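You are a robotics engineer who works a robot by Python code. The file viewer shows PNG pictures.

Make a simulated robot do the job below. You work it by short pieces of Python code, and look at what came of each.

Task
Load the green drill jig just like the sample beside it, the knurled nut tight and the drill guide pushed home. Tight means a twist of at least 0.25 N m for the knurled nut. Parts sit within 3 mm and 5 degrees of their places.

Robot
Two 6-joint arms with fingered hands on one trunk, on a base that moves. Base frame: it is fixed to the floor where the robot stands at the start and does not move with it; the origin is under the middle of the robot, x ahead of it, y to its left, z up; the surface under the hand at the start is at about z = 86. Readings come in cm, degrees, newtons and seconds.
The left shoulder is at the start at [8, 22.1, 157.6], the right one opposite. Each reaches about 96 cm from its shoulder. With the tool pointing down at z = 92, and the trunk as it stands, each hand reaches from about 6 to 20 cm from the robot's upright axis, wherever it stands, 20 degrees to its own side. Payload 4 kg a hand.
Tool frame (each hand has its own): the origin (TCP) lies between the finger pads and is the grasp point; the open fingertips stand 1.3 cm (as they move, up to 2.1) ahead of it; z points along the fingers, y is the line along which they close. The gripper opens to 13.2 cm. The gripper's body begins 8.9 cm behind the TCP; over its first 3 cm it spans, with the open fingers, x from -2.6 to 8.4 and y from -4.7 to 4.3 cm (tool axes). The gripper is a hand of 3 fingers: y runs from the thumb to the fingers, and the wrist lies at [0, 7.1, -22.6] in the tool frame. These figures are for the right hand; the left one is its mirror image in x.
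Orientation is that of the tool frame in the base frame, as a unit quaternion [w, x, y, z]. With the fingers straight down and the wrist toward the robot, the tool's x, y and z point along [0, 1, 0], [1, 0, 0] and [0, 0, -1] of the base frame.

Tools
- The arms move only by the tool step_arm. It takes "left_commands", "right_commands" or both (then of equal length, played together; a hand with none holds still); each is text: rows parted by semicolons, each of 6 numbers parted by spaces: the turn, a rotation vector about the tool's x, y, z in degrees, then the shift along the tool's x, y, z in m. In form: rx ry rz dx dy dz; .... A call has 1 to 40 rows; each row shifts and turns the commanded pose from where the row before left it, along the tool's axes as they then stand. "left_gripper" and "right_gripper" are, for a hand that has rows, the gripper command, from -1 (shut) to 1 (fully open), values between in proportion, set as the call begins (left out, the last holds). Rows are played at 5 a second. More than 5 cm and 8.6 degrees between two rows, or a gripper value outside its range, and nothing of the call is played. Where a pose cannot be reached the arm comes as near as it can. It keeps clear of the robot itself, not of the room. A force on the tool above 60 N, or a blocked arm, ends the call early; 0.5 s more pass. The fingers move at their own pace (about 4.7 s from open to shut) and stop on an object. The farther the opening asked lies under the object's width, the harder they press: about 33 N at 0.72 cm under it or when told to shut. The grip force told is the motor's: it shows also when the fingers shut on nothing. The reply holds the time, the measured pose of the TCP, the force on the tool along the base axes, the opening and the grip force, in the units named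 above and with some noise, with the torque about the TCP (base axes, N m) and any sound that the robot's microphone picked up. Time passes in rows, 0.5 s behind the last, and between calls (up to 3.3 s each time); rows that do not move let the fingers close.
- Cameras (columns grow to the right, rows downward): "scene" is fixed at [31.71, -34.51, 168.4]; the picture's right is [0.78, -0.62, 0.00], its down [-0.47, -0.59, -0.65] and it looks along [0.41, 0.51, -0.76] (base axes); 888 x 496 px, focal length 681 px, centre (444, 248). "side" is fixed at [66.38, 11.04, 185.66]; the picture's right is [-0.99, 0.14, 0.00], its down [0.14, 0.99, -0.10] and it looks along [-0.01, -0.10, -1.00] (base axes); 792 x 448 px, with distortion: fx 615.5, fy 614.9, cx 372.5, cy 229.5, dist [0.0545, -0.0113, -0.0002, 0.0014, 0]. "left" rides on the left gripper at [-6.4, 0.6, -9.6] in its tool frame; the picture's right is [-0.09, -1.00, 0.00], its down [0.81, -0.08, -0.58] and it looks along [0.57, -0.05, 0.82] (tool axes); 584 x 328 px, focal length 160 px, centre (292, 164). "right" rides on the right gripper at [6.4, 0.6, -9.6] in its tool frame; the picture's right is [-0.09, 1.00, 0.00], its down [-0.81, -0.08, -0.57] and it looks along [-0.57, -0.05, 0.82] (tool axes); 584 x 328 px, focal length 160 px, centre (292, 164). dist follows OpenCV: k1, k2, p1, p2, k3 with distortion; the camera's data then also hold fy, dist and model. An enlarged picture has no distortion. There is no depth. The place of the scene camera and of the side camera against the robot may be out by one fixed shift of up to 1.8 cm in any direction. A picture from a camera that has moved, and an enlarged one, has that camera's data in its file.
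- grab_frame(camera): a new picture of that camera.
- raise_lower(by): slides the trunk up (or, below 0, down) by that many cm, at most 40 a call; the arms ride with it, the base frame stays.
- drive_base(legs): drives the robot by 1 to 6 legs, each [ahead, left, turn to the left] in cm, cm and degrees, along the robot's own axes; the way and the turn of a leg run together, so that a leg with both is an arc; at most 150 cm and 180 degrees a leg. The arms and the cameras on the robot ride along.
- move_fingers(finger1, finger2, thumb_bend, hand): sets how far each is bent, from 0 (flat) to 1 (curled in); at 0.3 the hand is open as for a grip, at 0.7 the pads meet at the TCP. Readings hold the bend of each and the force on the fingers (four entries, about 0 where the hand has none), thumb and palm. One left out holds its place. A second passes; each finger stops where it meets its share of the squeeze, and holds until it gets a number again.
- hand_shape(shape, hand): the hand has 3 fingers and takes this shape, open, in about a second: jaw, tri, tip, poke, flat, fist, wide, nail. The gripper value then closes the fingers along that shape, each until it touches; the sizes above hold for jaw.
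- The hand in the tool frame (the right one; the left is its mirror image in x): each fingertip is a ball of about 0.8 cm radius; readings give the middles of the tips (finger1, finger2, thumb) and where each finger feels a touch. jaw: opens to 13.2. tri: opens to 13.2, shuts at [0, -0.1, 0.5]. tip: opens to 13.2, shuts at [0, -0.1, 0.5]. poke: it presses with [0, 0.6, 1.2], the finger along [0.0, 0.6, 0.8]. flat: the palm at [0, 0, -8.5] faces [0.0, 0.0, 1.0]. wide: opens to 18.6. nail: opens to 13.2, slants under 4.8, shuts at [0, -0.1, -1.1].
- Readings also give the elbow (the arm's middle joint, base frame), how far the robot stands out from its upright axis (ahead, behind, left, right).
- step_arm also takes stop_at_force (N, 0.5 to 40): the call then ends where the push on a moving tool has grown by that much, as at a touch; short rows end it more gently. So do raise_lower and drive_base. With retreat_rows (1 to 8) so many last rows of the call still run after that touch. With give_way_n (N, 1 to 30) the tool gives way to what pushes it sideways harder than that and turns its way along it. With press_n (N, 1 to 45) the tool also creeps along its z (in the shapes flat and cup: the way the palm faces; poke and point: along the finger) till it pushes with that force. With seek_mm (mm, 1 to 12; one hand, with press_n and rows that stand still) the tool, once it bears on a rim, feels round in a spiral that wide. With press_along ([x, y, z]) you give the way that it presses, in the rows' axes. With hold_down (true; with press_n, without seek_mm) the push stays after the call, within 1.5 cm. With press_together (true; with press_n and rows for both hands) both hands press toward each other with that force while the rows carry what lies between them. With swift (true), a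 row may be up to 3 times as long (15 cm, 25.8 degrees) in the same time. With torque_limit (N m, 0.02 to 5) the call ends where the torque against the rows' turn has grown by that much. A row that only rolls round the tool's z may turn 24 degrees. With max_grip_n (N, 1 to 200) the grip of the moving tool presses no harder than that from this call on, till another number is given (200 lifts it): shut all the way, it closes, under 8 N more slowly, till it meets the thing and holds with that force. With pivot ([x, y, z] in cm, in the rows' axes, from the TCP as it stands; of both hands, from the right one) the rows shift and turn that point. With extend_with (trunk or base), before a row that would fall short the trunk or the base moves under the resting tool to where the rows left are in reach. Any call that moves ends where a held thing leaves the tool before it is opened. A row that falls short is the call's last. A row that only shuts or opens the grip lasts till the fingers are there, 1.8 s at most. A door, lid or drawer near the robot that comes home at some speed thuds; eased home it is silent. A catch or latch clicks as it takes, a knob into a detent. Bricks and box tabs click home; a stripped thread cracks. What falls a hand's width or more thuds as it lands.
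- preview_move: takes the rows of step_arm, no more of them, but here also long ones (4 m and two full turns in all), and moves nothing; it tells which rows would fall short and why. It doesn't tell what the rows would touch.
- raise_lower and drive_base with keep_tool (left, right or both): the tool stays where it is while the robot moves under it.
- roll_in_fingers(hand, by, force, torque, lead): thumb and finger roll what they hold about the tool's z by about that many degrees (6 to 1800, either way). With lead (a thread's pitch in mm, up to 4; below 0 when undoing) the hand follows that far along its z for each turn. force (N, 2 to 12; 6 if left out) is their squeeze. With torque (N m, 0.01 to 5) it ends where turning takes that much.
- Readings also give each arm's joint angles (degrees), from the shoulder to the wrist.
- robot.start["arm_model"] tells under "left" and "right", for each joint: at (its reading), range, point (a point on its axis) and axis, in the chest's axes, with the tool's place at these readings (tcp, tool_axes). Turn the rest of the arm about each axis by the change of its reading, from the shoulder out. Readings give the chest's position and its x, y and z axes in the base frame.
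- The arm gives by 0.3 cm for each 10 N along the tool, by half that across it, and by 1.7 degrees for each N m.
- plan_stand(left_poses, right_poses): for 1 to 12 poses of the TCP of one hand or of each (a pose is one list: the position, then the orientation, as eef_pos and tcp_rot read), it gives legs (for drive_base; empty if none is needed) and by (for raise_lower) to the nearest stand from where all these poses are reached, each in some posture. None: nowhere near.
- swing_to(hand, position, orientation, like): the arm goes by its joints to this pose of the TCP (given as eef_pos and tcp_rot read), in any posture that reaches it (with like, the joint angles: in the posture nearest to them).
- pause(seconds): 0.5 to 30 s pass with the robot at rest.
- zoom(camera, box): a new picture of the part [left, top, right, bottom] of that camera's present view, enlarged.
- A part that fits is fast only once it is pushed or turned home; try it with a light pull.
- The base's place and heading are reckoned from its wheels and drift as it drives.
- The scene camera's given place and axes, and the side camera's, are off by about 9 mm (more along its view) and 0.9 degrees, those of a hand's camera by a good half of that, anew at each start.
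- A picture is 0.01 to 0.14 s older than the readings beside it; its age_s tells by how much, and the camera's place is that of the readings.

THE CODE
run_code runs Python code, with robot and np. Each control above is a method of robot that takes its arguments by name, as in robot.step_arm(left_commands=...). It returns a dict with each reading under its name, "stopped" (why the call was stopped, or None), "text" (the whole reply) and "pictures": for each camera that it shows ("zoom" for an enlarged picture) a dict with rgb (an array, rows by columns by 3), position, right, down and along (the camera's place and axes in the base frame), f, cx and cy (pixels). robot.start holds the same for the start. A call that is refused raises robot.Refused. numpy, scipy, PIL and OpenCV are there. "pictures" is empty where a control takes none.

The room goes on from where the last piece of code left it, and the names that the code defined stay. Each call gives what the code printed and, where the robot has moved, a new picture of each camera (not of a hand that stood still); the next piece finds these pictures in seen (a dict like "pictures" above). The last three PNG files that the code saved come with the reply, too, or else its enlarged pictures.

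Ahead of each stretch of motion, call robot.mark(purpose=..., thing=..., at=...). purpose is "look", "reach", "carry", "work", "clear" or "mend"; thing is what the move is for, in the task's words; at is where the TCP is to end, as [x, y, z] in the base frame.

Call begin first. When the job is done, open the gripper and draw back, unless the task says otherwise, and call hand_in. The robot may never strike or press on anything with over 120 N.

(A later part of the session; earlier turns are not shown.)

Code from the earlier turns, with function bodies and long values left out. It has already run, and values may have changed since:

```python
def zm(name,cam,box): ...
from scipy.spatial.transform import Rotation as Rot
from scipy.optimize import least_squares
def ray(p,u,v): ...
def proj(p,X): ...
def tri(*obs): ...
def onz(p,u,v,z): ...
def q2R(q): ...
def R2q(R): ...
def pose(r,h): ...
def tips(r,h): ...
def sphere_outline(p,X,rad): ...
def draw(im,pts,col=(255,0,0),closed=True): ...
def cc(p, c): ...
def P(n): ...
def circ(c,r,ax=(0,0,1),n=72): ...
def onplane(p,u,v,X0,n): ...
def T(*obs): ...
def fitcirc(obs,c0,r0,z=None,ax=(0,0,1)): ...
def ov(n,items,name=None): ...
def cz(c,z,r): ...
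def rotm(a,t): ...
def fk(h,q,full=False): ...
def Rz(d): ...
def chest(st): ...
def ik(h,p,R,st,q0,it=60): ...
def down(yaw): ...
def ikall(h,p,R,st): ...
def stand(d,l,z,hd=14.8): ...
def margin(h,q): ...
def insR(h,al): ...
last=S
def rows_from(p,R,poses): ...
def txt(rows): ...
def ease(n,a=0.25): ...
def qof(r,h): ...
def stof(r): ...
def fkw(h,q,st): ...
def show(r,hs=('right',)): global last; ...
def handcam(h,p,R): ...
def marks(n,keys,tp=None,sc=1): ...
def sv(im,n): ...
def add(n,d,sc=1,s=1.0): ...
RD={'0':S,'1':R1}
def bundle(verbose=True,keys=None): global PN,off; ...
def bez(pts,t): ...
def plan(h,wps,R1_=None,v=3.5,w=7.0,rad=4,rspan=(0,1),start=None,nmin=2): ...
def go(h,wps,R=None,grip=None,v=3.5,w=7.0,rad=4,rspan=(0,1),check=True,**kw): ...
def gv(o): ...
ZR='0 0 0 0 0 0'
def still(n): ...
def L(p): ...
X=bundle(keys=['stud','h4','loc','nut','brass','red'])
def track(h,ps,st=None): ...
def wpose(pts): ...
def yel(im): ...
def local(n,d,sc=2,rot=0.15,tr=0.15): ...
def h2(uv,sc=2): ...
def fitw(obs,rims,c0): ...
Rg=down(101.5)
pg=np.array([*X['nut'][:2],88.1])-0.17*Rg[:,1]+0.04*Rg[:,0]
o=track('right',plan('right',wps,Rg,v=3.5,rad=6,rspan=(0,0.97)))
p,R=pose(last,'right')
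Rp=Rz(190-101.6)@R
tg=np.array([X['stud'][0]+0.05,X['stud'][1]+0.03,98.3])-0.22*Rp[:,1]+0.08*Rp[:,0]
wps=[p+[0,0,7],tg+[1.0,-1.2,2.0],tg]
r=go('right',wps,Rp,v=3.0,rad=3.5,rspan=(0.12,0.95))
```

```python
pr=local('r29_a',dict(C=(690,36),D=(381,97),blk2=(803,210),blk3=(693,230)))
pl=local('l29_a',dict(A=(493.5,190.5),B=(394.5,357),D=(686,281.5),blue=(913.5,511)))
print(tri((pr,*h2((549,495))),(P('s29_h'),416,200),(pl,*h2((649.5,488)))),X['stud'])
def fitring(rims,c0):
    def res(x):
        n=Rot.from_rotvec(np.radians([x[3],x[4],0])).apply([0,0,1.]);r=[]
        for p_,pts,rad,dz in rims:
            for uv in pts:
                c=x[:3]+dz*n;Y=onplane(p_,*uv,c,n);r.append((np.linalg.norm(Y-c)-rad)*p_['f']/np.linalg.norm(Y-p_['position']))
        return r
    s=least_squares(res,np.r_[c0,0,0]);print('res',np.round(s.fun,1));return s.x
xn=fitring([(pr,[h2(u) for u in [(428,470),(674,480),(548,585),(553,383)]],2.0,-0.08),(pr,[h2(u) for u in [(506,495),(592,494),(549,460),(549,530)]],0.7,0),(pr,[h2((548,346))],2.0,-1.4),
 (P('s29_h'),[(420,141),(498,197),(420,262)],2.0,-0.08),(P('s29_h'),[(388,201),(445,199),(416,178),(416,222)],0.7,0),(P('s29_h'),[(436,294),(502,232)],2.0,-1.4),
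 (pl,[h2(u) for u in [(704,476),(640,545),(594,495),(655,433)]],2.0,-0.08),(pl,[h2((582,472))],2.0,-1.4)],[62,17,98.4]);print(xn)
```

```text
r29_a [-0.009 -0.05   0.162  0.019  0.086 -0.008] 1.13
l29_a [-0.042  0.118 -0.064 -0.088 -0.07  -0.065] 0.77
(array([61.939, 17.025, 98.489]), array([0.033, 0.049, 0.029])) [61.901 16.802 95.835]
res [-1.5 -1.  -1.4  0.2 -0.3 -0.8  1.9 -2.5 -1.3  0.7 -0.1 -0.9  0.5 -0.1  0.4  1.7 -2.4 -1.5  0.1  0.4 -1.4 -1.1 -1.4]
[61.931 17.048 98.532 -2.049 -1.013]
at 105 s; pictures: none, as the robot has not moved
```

```python
p,R=pose(last,'right');dR=Rot.from_rotvec(np.radians([0.6,0.2,0])).as_matrix();c=np.array([-0.045,-0.21,0])
r=go('right',[p+c+[0,0,-0.45],p+c+[0,0,-1.9]],dR@R,v=0.3,rad=0.15,rspan=(0,0.3),stop_at_force=4)
RD['30']=r;zm('r30_a','right',[200,45,420,200]);zm('s30_h','scene',[315,220,425,310]);zm('l30_a','left',[255,215,345,290])
ax=[np.array([X['stud'],X['stud']+[0,0,3]])]
ov('s30_h',ax,'o1.png');sv(marks('r30_a',['C','D','blk2','blk3'],None,2),'o2');sv(marks('l30_a',['A','B','D','blue'],None,2),'o3')
```

```text
t 107.3 stopped stopped in row 9 (right hand): the force on the tool changed by as much as was asked; the commanded pose now lies on the row's line, as far along as the tool got chest [14.29, 7.72, 152.63] [14.38, 7.29, 14.1]
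right [62.2  16.89 97.06] yaw -170.2 z [-0.007  0.019 -1.   ] F [-3.1, -0.1, 0.6] M [0.0, 0.05, -0.02] open 3.1 grip 13.9 [6.4, 8.5, 0.1, 0.0, 12.0, 0.0] 
  tips [[1.24, 2.34, 0.55], [-1.23, 2.42, 0.57], [0.03, -2.54, 0.42]] q [ -29.8    1.5  102.3  -21.7  -70.  -144.2]
{'right_touch': [[0.9, 1.75, 0.54], [-0.81, 1.96, 0.45], [-0.16, -1.8, 0.4]], "right joints allow a turn about the tool's z of": [80.0, -20.0], 'stopped in row 9 (right hand)': "the force on the tool changed by as much as was asked; the commanded pose now lies on the row's line, as far along as the tool got"}
r30_a C [701.1  45.5]
r30_a D [374.7 112.6]
r30_a blk2 [821.1 239.2]
r30_a blk3 [703.5 259.7]
l30_a A [491.2 196.8]
l30_a B [391.9 363.6]
l30_a D [685.1 287.5]
l30_a blue [912.7 515.2]
at 107 s; pictures: scene, right, side, o1.png, o2.png, o3.png
```

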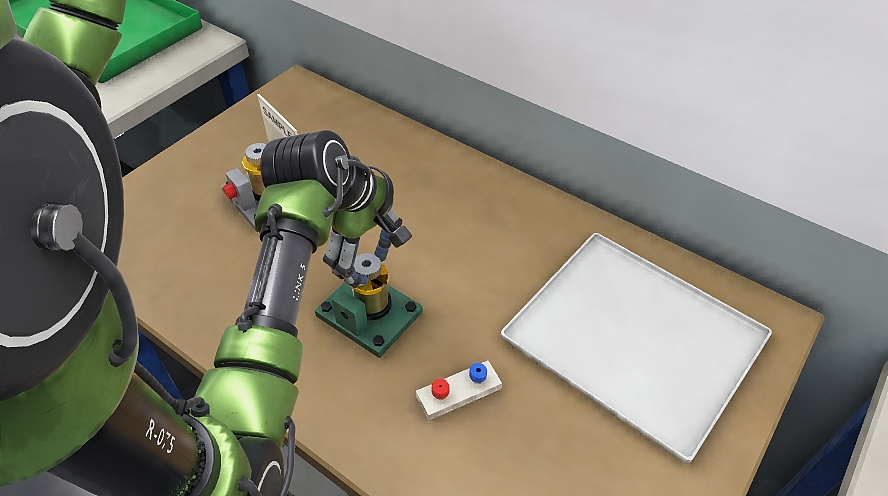

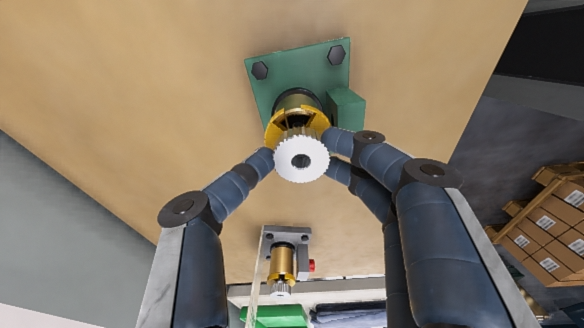

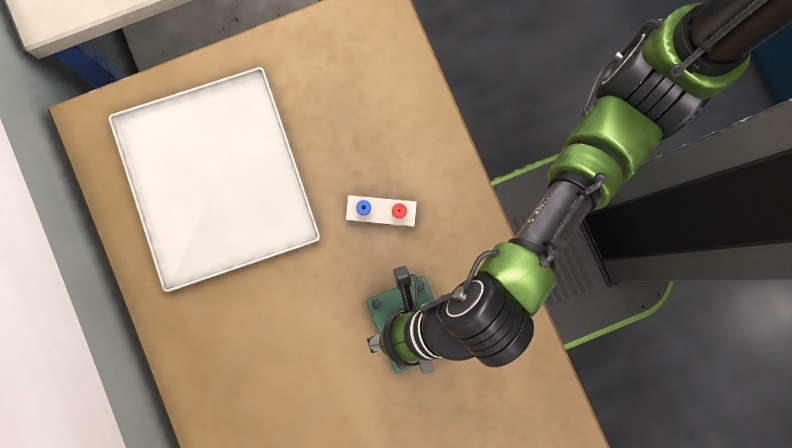

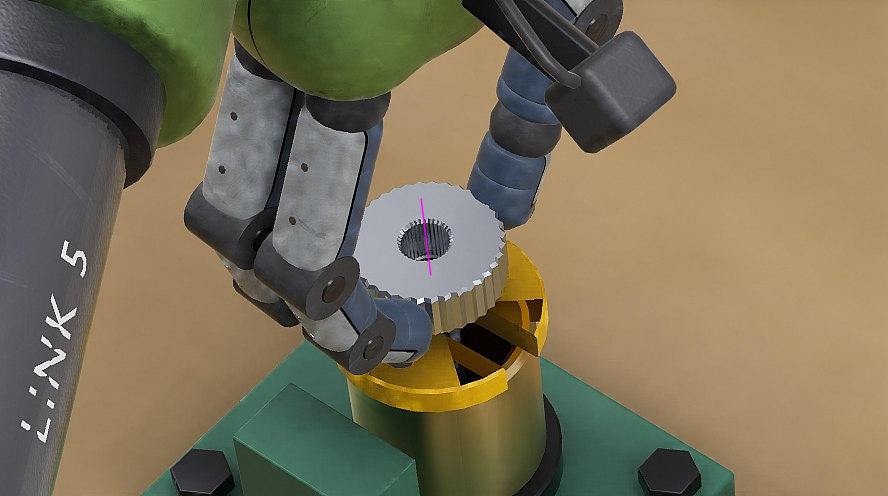

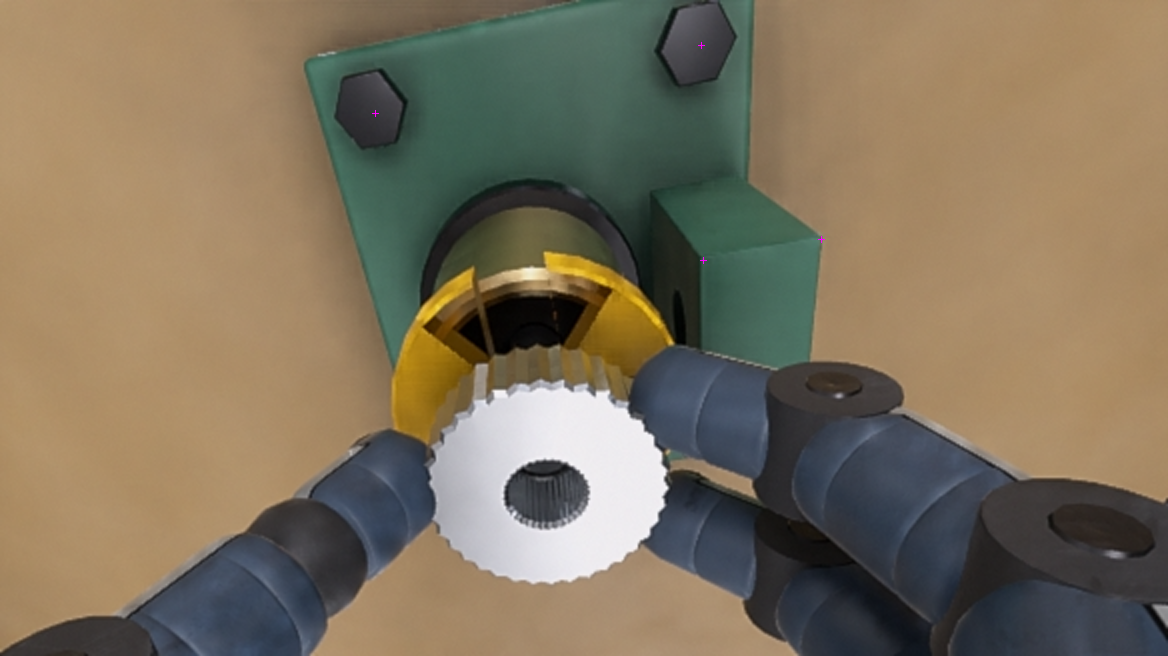

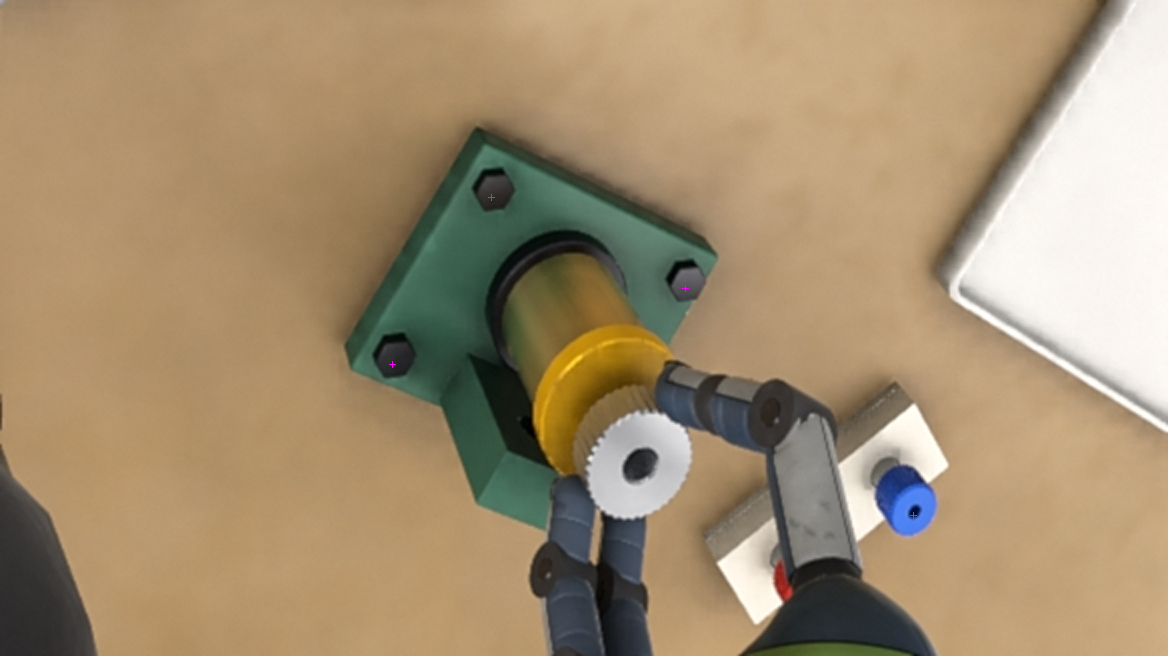

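```python
robot.mark(purpose='work',thing='knurled nut',at=[62.1,16.9,96.3])
r=show(robot.roll_in_fingers(hand='right',by=360,force=8,torque=0.3,lead=1.75));print(r['text'][-700:])
RD['31']=r;zm('r31_a','right',[200,45,420,200]);zm('s31_h','scene',[315,220,425,310]);zm('l31_a','left',[255,215,345,290])
ov('s31_h',ax,'o1.png');sv(marks('r31_a',['C','D','blk2','blk3'],None,2),'o2');sv(marks('l31_a',['A','B','D','blue'],None,2),'o3')
for z in (97.3,97.0,96.7,96.4): print(z,proj(P('s31_h'),[*X['stud'][:2],z]))
```

```text
t 142.5 stopped None chest [14.41, 7.71, 152.66] [14.38, 7.29, 14.1]
right [62.13 16.79 96.75] yaw 129.5 z [ 0.005  0.01  -1.   ] F [-0.7, -0.3, -0.6] M [0.01, 0.04, 0.01] open 4.25 grip 0.2 [0.1, 0.0, 0.0, 0.0, 0.1, 0.0] 
  tips [[1.27, 2.91, 0.6], [-1.21, 2.88, 0.68], [-0.01, -3.16, 0.34]] q [ -34.3   11.2   90.   -40.7 -103.6  -89.9]
{'left_mean force': [0.1, -0.1, 0.04], 'right_mean force': [-0.59, -0.13, -0.23], 'fingers rolled': 360.0, 'strokes': 6}
[-0.7, -0.3, -0.6]
right_mean force: [-0.59, -0.13, -0.23]
right_moment: [0.01, 0.04, 0.01]
right_opening: 4.25
right_finger_force: 0.2
right_shape: tip
right_bend: [0.57, 0.57, 0.57]
right_finger forces: [0.1, 0.0, 0.0, 0.0, 0.1, 0.0]
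right_fingertips: [[1.27, 2.91, 0.6], [-1.21, 2.88, 0.68], [-0.01, -3.16, 0.34]]
right_joint angles: [-34.3, 11.2, 0.0, 90.0, -40.7, -103.6, -89.9]
right_elbow: [34.34, -3.59, 116.59]
trunk travel left (down, up): [-77.9, 6.1]
robot x, y, heading: [14.38, 7.29, 14.1]
stands out: [76.6, 29.0, 38.5, 31.9]
chest position: [14.41, 7.71, 152.66]
chest axes: [[0.9698, 0.244, -0.0027], [-0.244, 0.9698, -0.0008], [0.0024, 0.0014, 1.0]]
fingers rolled: 360.0
strokes: 6
r31_a C [385.  31.]
r31_a D [320.9 339.2]
r31_a blk2 [538.4  40.8]
r31_a blk3 [493.8 180.8]
l31_a A [491.1 197. ]
l31_a B [391.6 363.9]
l31_a D [684.9 287.8]
l31_a blue [912.7 515.6]
97.3 [425.62  237.768]
97.0 [426.589 245.445]
96.7 [427.553 253.086]
96.4 [428.512 260.689]
at 143 s; pictures: scene, right, side, o1.png, o2.png, o3.png
```

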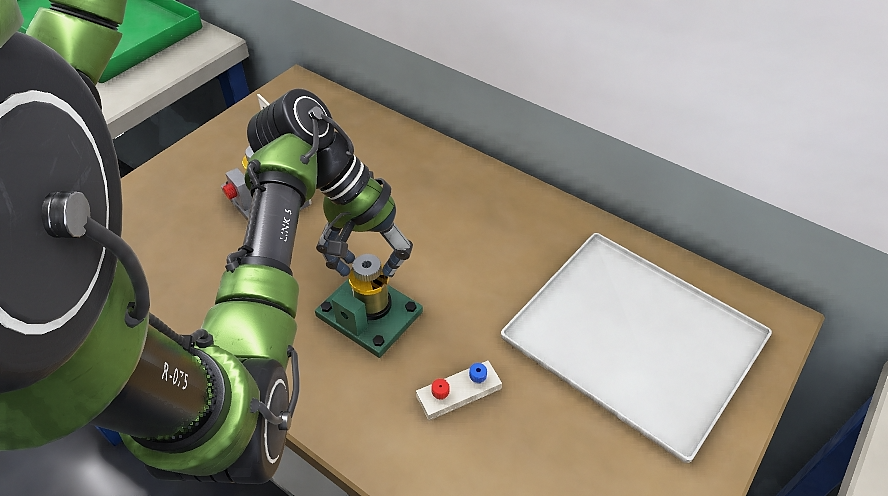

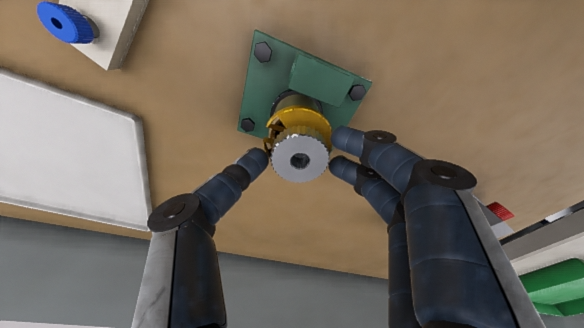

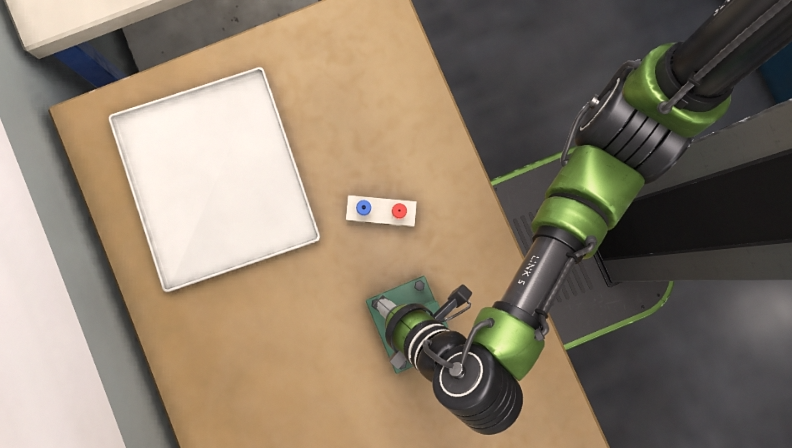

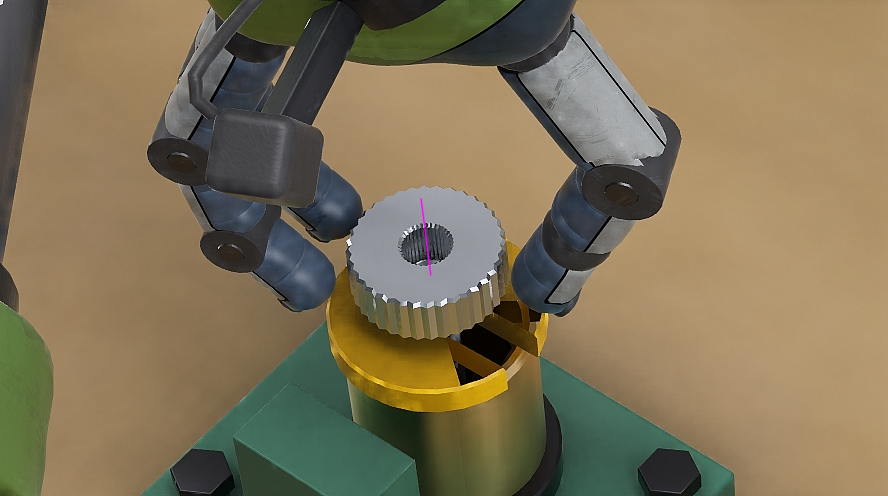

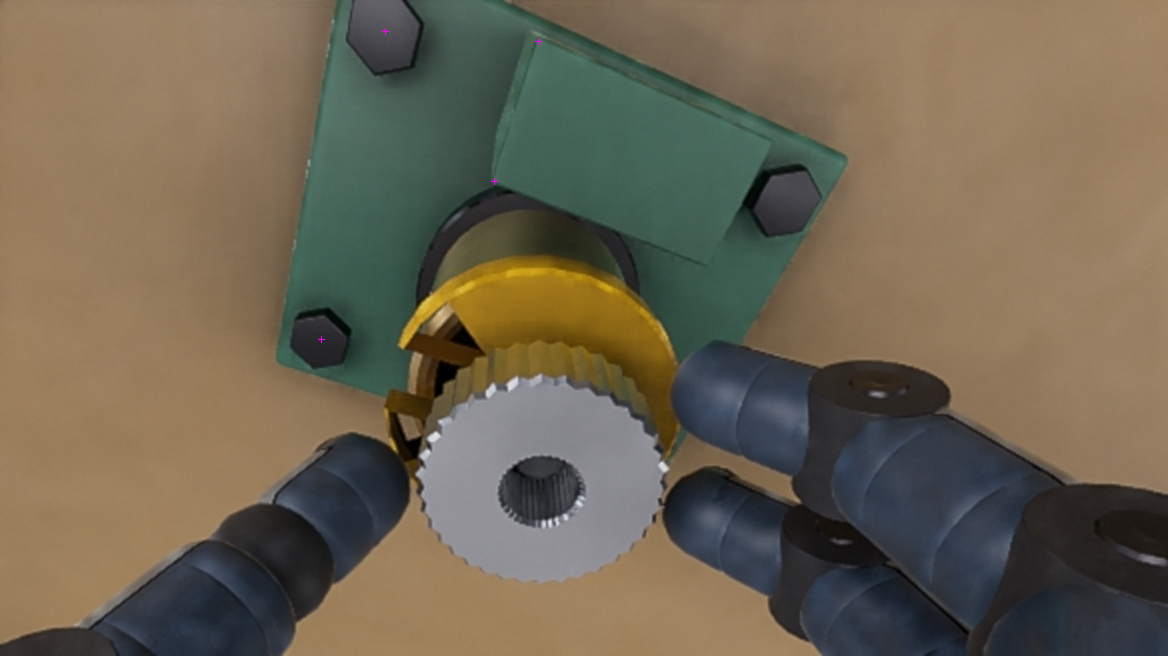

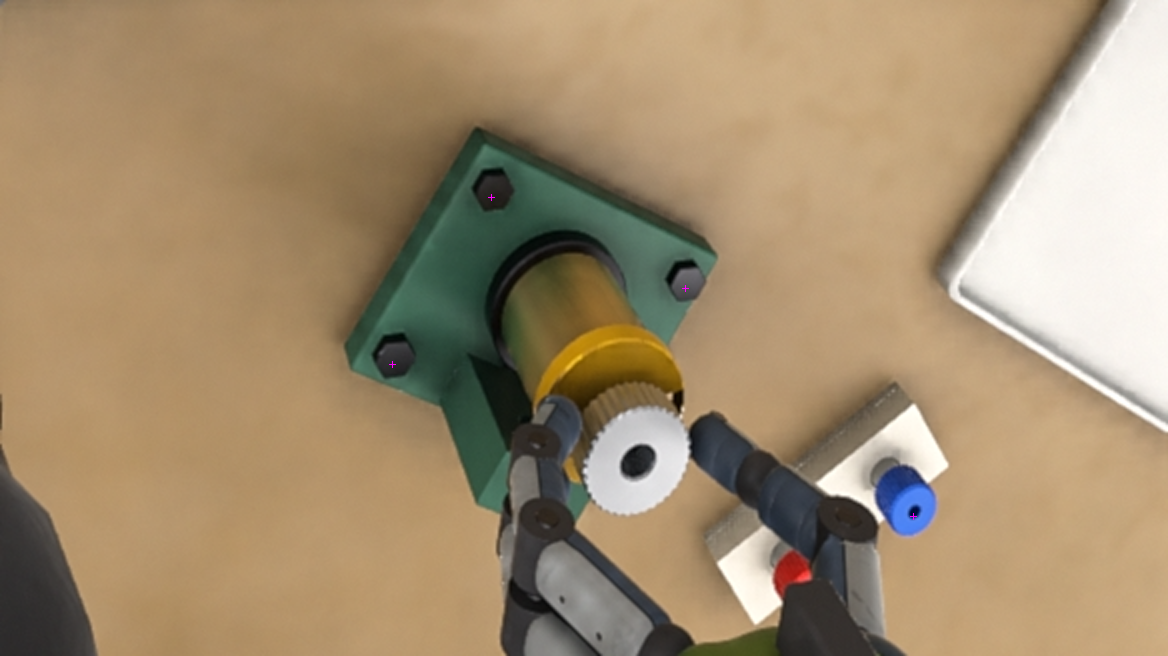

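```python
r=show(robot.roll_in_fingers(hand='right',by=900,force=8,torque=0.3,lead=1.0));print(r['text'][-120:])
RD['32']=r;zm('r32_a','right',[200,45,420,200]);zm('s32_h','scene',[315,220,425,310]);zm('l32_a','left',[255,215,345,290])
ov('s32_h',ax,'o1.png');sv(marks('r32_a',['C','D','blk2','blk3'],None,2),'o2');sv(marks('l32_a',['A','B','D','blue'],None,2),'o3')
```

```text
t 204.6 stopped None chest [14.41, 7.71, 152.66] [14.38, 7.29, 14.1]
right [62.07 16.86 96.33] yaw 129.1 z [ 0.032  0.001 -0.999] F [0.1, -0.8, 0.4] M [-0.06, 0.0, -0.02] open 4.35 grip 0.0 [0.0, 0.1, 0.0, 0.1, 0.0, 0.0] 
  tips [[1.17, 3.01, 0.57], [-1.21, 2.87, 0.53], [-0.01, -3.16, 0.34]] q [ -35.    10.8   89.4  -41.8 -102.9  -88.3]
{'left_mean force': [-0.19, -0.23, -0.01], 'right_mean force': [0.01, -0.23, -0.5], 'fingers rolled': 600.0, 'strokes': 10}
t axes: [[0.9698, 0.2441, -0.0027], [-0.2441, 0.9698, -0.0008], [0.0024, 0.0014, 1.0]]
fingers rolled: 600.0
strokes: 10
r32_a C [383.1  21.9]
r32_a D [320.4 340.8]
r32_a blk2 [538.7  34.5]
r32_a blk3 [492.3 182.9]
l32_a A [491. 197.]
l32_a B [391.6 363.9]
l32_a D [684.9 287.8]
l32_a blue [912.6 515.6]
at 205 s; pictures: scene, right, side, o1.png, o2.png, o3.png
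```

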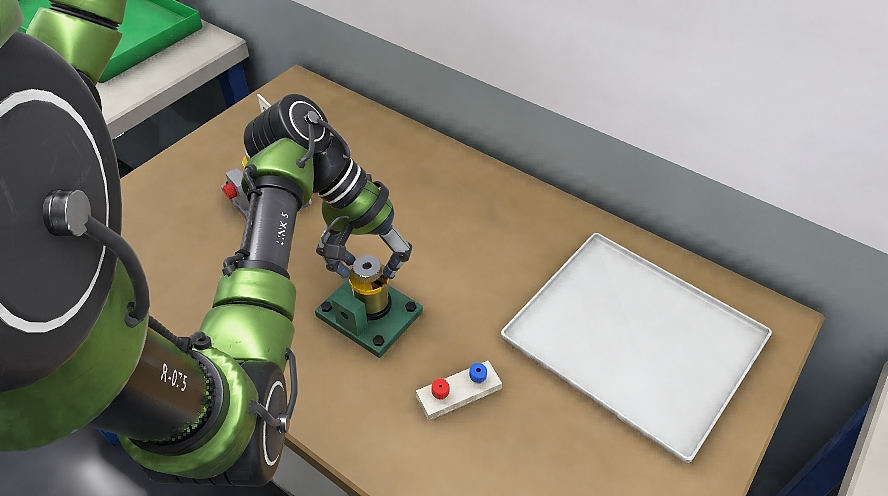

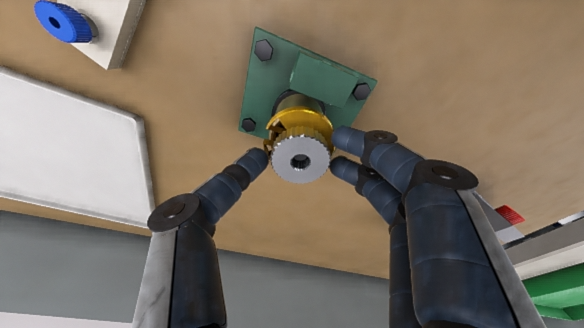

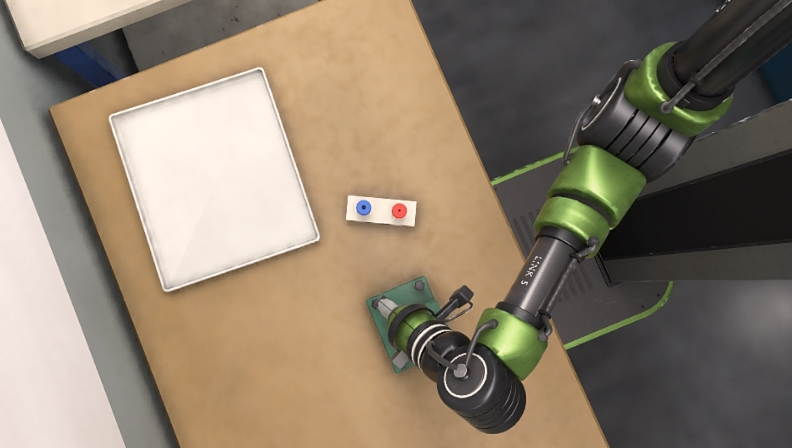

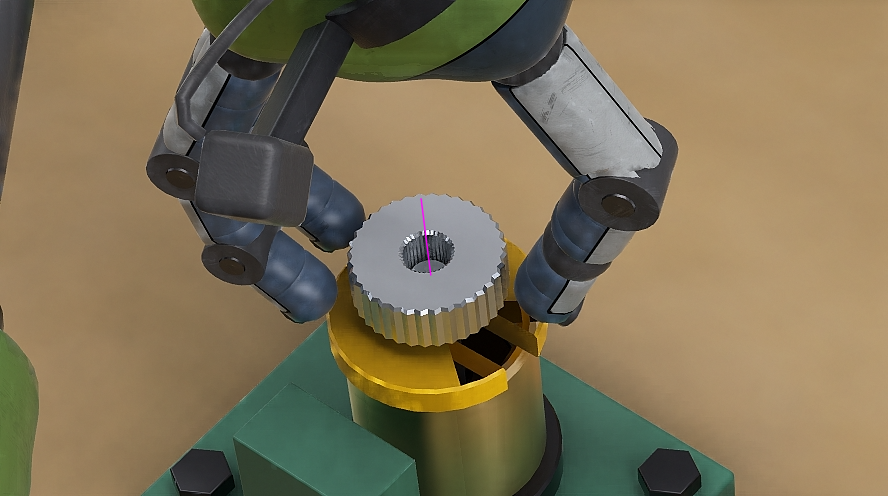

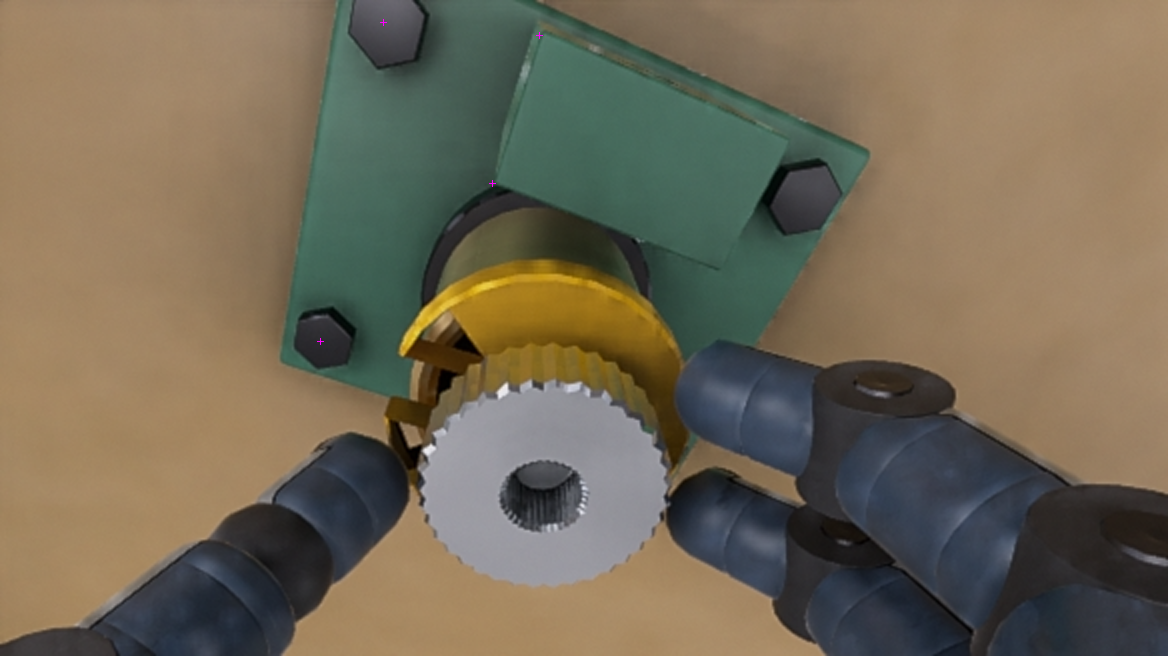

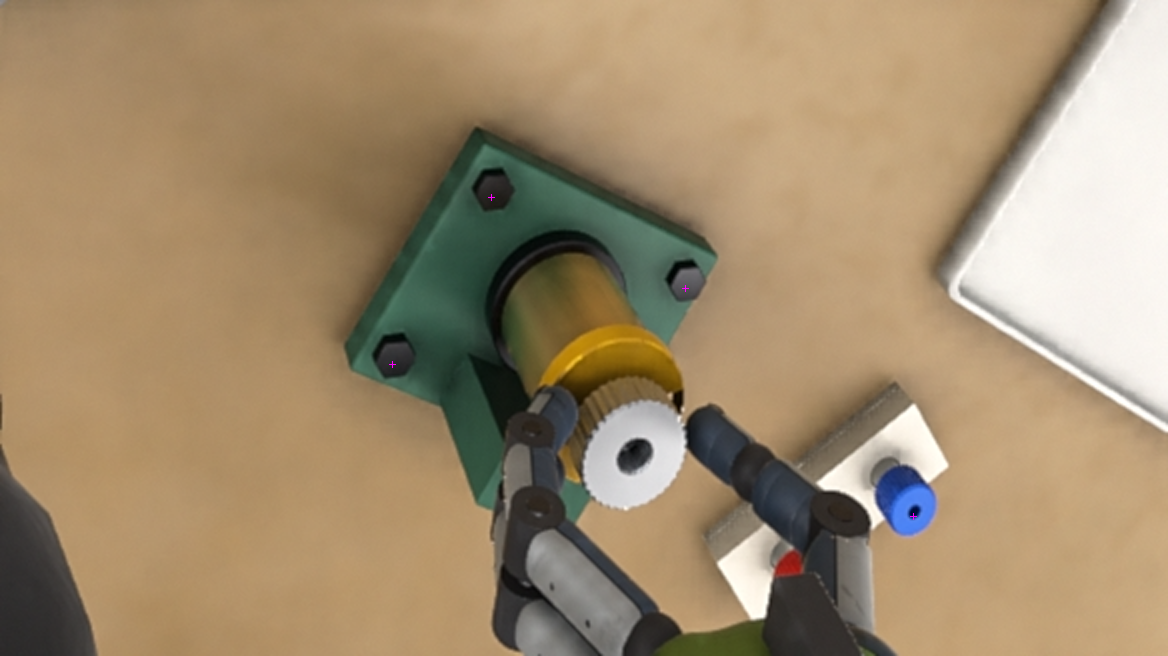

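```python
AX=np.array([62.03,16.91,0]);nz=96.76;turned=0
def npose(yw,z):
    R=down(yw);return AX+[0,0,z]-0.17*R[:,1]+0.04*R[:,0],R
def yawof(R): return np.degrees(np.arctan2(R[1,1],R[0,1]))%360
cmd=pose(last,'right')
def brief(r,tag=''):
    global last;last=r;p,R=pose(r,'right')
    print(tag,r['time'],p,'yaw %.1f'%yawof(R),'F',r['right_wrist_force'],'M',r['right_moment'],'op',r['right_opening'],r['right_finger forces'],r['stopped'],{k:v for k,v in r.items() if 'sound' in k or 'heard' in k});return r
def back(to=202):
    global cmd
    y0=yawof(cmd[1]);pa,Ra=npose(y0,nz-0.12);dp=cmd[0]-pa;dr=Rot.from_matrix(cmd[1]@Ra.T).as_rotvec()
    n=int(np.ceil(abs(to-y0)/7.4));ps_=[cmd,cmd]
    for s in ease(n,0.12):
        p_,R_=npose(y0+(to-y0)*s,nz-0.12);k=max(0,1-1.5*s);ps_.append((p_+dp*k,Rot.from_rotvec(dr*k).as_matrix()@R_))
    r=brief(robot.step_arm(right_commands=txt(rows_from(*cmd,ps_)),right_gripper=gv(4.5)),'back');cmd=ps_[-1];return r
def fwd(to=120,grip=10,tl=0.12,step=7.4):
    global cmd,nz,turned
    r=brief(robot.step_arm(right_commands=ZR,right_gripper=-1,max_grip_n=grip),'shut')
    y0=yawof(cmd[1]);n=int(np.ceil(abs(to-y0)/step))
    ps_=[npose(y0+(to-y0)*s,nz-0.12-0.175*(y0-to)*s/360) for s in ease(n,0.12)]
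    r=brief(robot.step_arm(right_commands=txt(rows_from(*cmd,ps_)),torque_limit=tl),'turn')
    y1=yawof(pose(r,'right')[1]) if r['stopped'] else to
    nz-=0.175*(y0-y1)/360;turned+=y0-y1;cmd=npose(y1,nz-0.12);return r
print(ik('right',*npose(120,96.6),stof(last),qof(last,'right')))
for i in range(3):
    r=back()
    if r['stopped']: break
    r=fwd()
    if r['stopped']: break
print(turned,nz)
RD['33']=r;zm('r33_a','right',[200,45,420,200]);zm('s33_h','scene',[315,220,425,310])
ov('s33_h',ax,'o1.png');sv(marks('r33_a',['C','D','blk2','blk3'],None,2),'o2')
```

```text
(array([ -33.7  ,   13.574,   85.884,  -40.155, -108.819,  -82.481]), np.float64(0.0007194603062066542))
back 207.5 [62.23 16.91 96.57] yaw 202.0 F [0.2, -1.0, -0.2] M [0.0, 0.02, -0.03] op 4.46 [0.0, 0.0, 0.0, 0.1, 0.0, 0.0] None {}
shut 208.7 [62.21 16.91 96.54] yaw 201.9 F [-0.4, 0.0, -0.4] M [-0.01, 0.01, -0.04] op 3.29 [4.9, 3.6, 0.1, 0.0, 8.0, 0.0] None {}
turn 212.0 [62.11 16.73 96.56] yaw 120.3 F [0.0, -0.7, -0.7] M [-0.01, 0.0, 0.05] op 3.3 [5.3, 3.9, 0.0, 0.0, 9.1, 0.0] None {}
back 216.6 [62.17 16.9  96.8 ] yaw 202.0 F [-0.5, -0.4, 0.6] M [-0.03, 0.01, -0.01] op 4.44 [0.0, 0.1, 0.0, 0.0, 0.0, 0.0] None {}
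shut 218.2 [62.09 16.95 96.62] yaw 202.0 F [1.0, 1.0, 0.1] M [0.01, -0.01, 0.02] op 3.21 [4.8, 4.0, 0.1, 0.0, 10.0, 0.0] None {}
turn 221.1 [61.98 16.81 96.65] yaw 120.1 F [2.9, 2.5, 0.3] M [0.02, 0.0, 0.02] op 3.21 [4.9, 5.1, 0.0, 0.0, 9.1, 0.1] None {}
back 225.1 [62.18 16.91 96.56] yaw 202.0 F [-0.3, 0.1, -0.5] M [0.0, 0.02, 0.02] op 4.51 [0.0, 0.0, 0.0, 0.0, 0.1, 0.0] None {}
shut 226.4 [62.07 16.92 96.54] yaw 202.0 F [-1.0, -0.2, 0.1] M [0.0, 0.05, 0.07] op 3.37 [4.8, 4.6, 0.1, 0.0, 9.3, 0.0] None {}
turn 229.3 [62.09 16.88 96.5 ] yaw 119.9 F [6.0, 2.3, 0.2] M [0.03, 0.03, 0.03] op 3.27 [3.9, 5.4, 0.0, 0.0, 10.1, 0.0] None {}
246.0 96.64041666666668
r33_a C [347.7  70. ]
r33_a D [337.  378.9]
r33_a blk2 [480.6  51.6]
r33_a blk3 [461.6 199. ]
at 229 s; pictures: scene, right, side, s33_h.png, o1.png, o2.png
```

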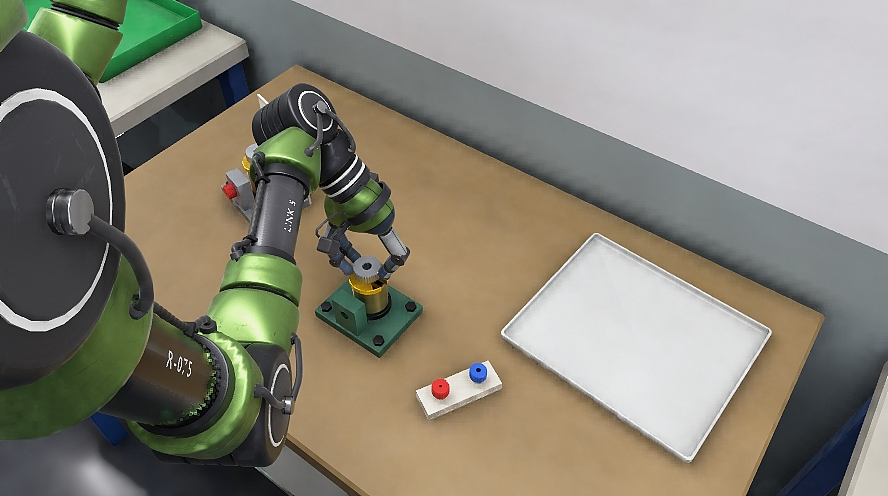

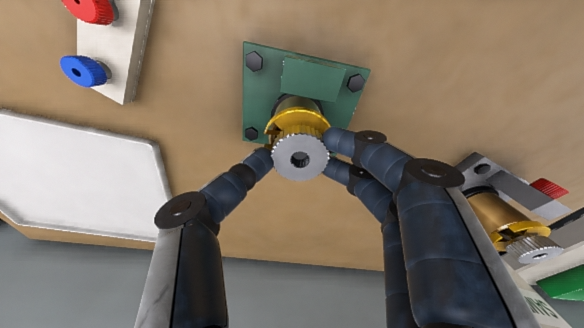

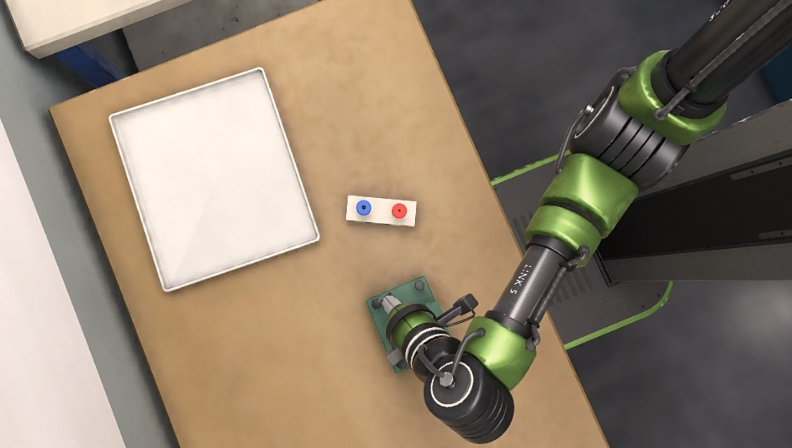

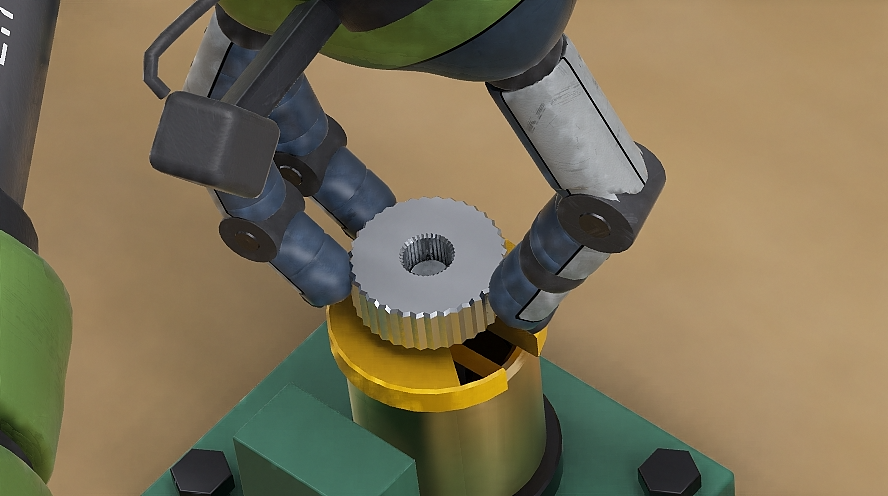

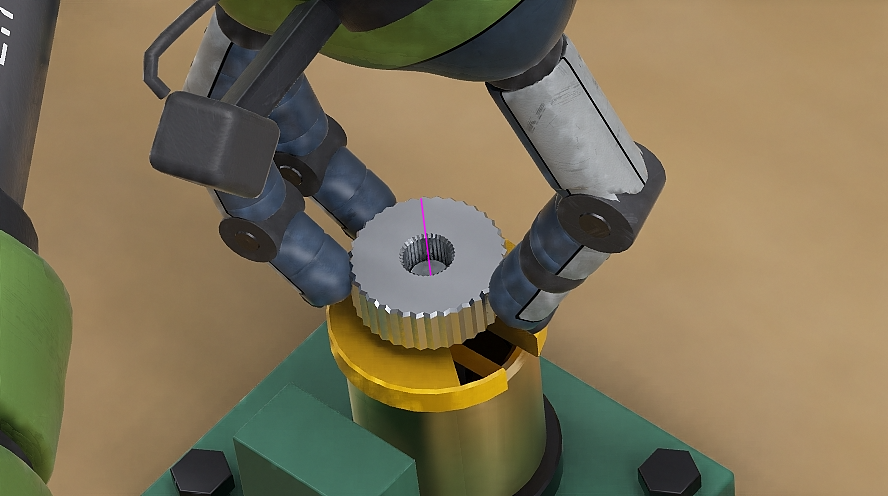

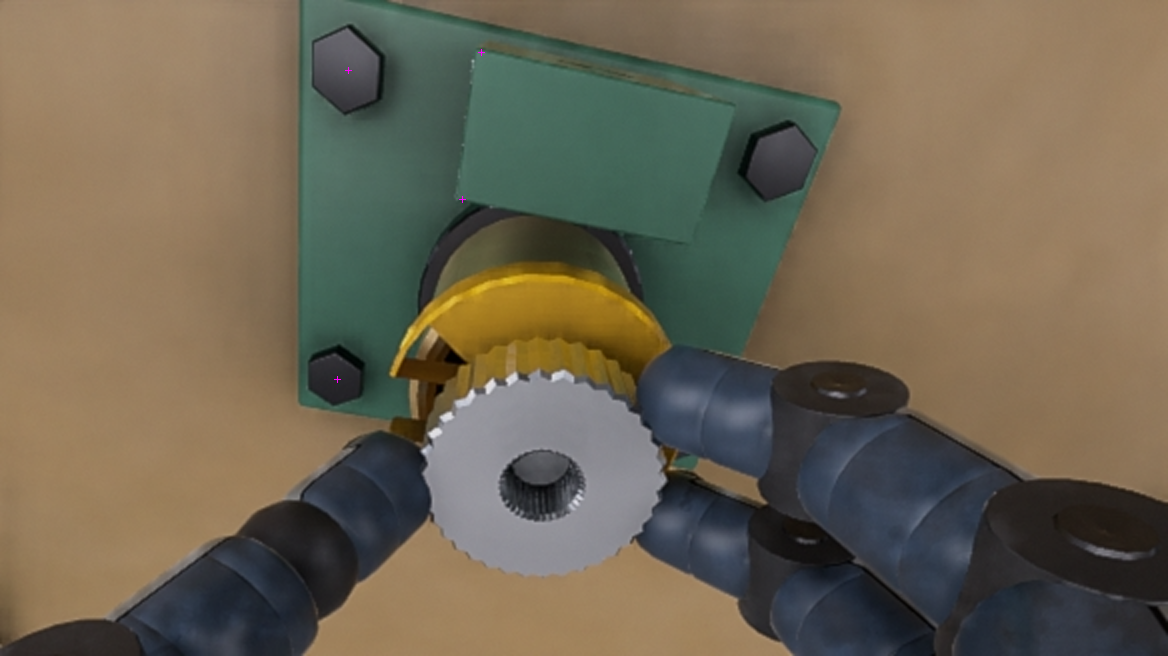

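```python
AX=AX+[0.02,-0.03,0]
def npose(yw,z):
    R=down(yw);return AX+[0,0,z]-0.17*R[:,1]-0.03*R[:,0],R
for i in range(7):
    r=back()
    if r['stopped']: break
    r=fwd(grip=12)
    if r['stopped'] or r['right_moment'][2]>0.11: break
print(turned,nz)
RD['34']=r;zm('r34_a','right',[200,45,420,200]);zm('s34_h','scene',[315,220,425,310])
ov('s34_h',ax,'o1.png');sv(marks('r34_a',['C','D','blk2','blk3'],None,2),'o2');print(r['text'])
```

```text
back 234.2 [61.99 16.95 96.76] yaw 202.2 F [-0.3, 0.4, 0.3] M [-0.03, 0.0, 0.0] op 4.38 [0.0, 0.1, 0.1, 0.0, 0.0, 0.1] None {}
shut 235.6 [61.99 16.98 96.71] yaw 202.0 F [0.8, 1.4, -0.6] M [-0.01, 0.01, 0.01] op 3.35 [4.3, 3.2, 0.0, 0.0, 8.4, 0.0] None {}
turn 238.8 [62.07 16.97 96.65] yaw 119.7 F [1.8, 4.6, 0.6] M [0.06, 0.01, 0.01] op 3.29 [6.6, 7.0, 0.0, 0.0, 9.7, 0.0] None {}
back 243.1 [61.84 17.02 96.48] yaw 201.9 F [-0.8, -0.1, 0.1] M [0.01, -0.02, -0.03] op 4.38 [0.0, 0.0, 0.0, 0.0, 0.0, 0.0] None {}
shut 244.5 [61.85 17.04 96.45] yaw 201.8 F [0.3, -0.8, 0.9] M [0.0, 0.01, -0.02] op 3.13 [4.7, 3.5, 0.0, 0.1, 8.6, 0.0] None {}
turn 247.5 [61.95 16.92 96.57] yaw 119.8 F [7.7, 1.9, 0.0] M [-0.02, -0.03, 0.03] op 3.12 [4.8, 6.1, 0.0, 0.1, 12.7, 0.0] None {}
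back 252.8 [61.83 17.09 96.63] yaw 202.0 F [-0.9, 0.3, 0.9] M [0.0, -0.04, 0.03] op 4.45 [0.0, 0.0, 0.0, 0.0, 0.0, 0.0] None {}
shut 254.3 [61.79 17.11 96.6 ] yaw 202.0 F [-1.2, -0.4, -0.5] M [-0.04, 0.06, 0.0] op 3.26 [5.4, 4.3, 0.0, 0.0, 8.4, 0.0] None {}
turn 257.1 [62.16 17.1  96.63] yaw 120.0 F [5.4, 4.1, -0.2] M [0.07, -0.02, 0.04] op 3.22 [5.9, 6.4, 0.0, 0.0, 11.0, 0.0] None {}
back 262.5 [61.85 17.07 96.56] yaw 202.0 F [0.0, 0.4, 0.2] M [0.01, 0.04, 0.01] op 4.54 [0.0, 0.1, 0.0, 0.0, 0.0, 0.0] None {}
shut 264.0 [61.83 17.1  96.53] yaw 201.9 F [-1.2, -0.3, 0.1] M [-0.02, 0.05, 0.03] op 3.29 [3.8, 2.7, 0.0, 0.1, 6.3, 0.0] None {}
turn 266.2 [62.09 17.21 96.42] yaw 153.3 F [2.5, 2.1, -0.2] M [-0.01, 0.0, 0.02] op 3.34 [5.9, 4.3, 0.1, 0.1, 10.8, 0.1] stopped in row 8 (right hand): the torque grew by the amount asked; the commanded pose is now the measured one {}
540.657566154036 96.49718034978626
r34_a D [295.2 240.8]
r34_a blk2 [679.   54.9]
r34_a blk3 [577.7 165.7]
time: 266.2
left_eef_pos: [76.31, 51.85, 126.94]
left_tcp_rot: [0.288, -0.382, 0.878, -0.019]
left_wrist_force: [0.3, -0.5, 0.2]
left_moment: [0.03, 0.02, -0.01]
left_opening: 13.19
left_finger_force: 0.1
left_shape: jaw
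left_bend: [0.3, 0.3, 0.3]
left_finger forces: [0.0, 0.0, 0.0, 0.0, 0.1, 0.0]
left_fingertips: [[-1.17, 7.45, 0.62], [1.19, 7.41, 0.47], [-0.02, -7.51, 0.37]]
left_joint angles: [12.4, 29.8, 0.0, 106.4, 40.5, -85.9, 115.3]
left_elbow: [36.17, 40.56, 122.1]
right_eef_pos: [62.09, 17.21, 96.42]
right_tcp_rot: [0.004, -0.525, 0.851, 0.002]
right_wrist_force: [2.5, 2.1, -0.2]
right_moment: [-0.01, 0.0, 0.02]
right_opening: 3.34
right_finger_force: 11.1
right_shape: tip
right_bend: [0.62, 0.63, 0.58]
right_finger forces: [5.9, 4.3, 0.1, 0.1, 10.8, 0.1]
right_fingertips: [[1.2, 2.16, 0.54], [-1.25, 2.0, 0.5], [-0.02, -2.79, 0.29]]
right_touch: [[1.02, 1.75, 0.52], [-0.83, 1.58, 0.54], [0.09, -2.07, 0.32]]
right_joint angles: [-34.4, 7.1, 0.0, 94.8, -38.3, -89.3, -108.5]
right_elbow: [32.47, -5.6, 115.73]
right joints allow a turn about the tool's z of: [40.0, -60.0]
trunk travel left (down, up): [-77.9, 6.1]
robot x, y, heading: [14.38, 7.28, 14.1]
stands out: [76.5, 29.0, 38.5, 31.9]
chest position: [14.26, 7.83, 152.68]
chest axes: [[0.9698, 0.2439, -0.0029], [-0.2439, 0.9698, -0.0008], [0.0026, 0.0015, 1.0]]
stopped in row 8 (right hand): the torque grew by the amount asked; the commanded pose is now the measured one
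at 266 s; pictures: scene, right, side, s34_h.png, o1.png, o2.png
```

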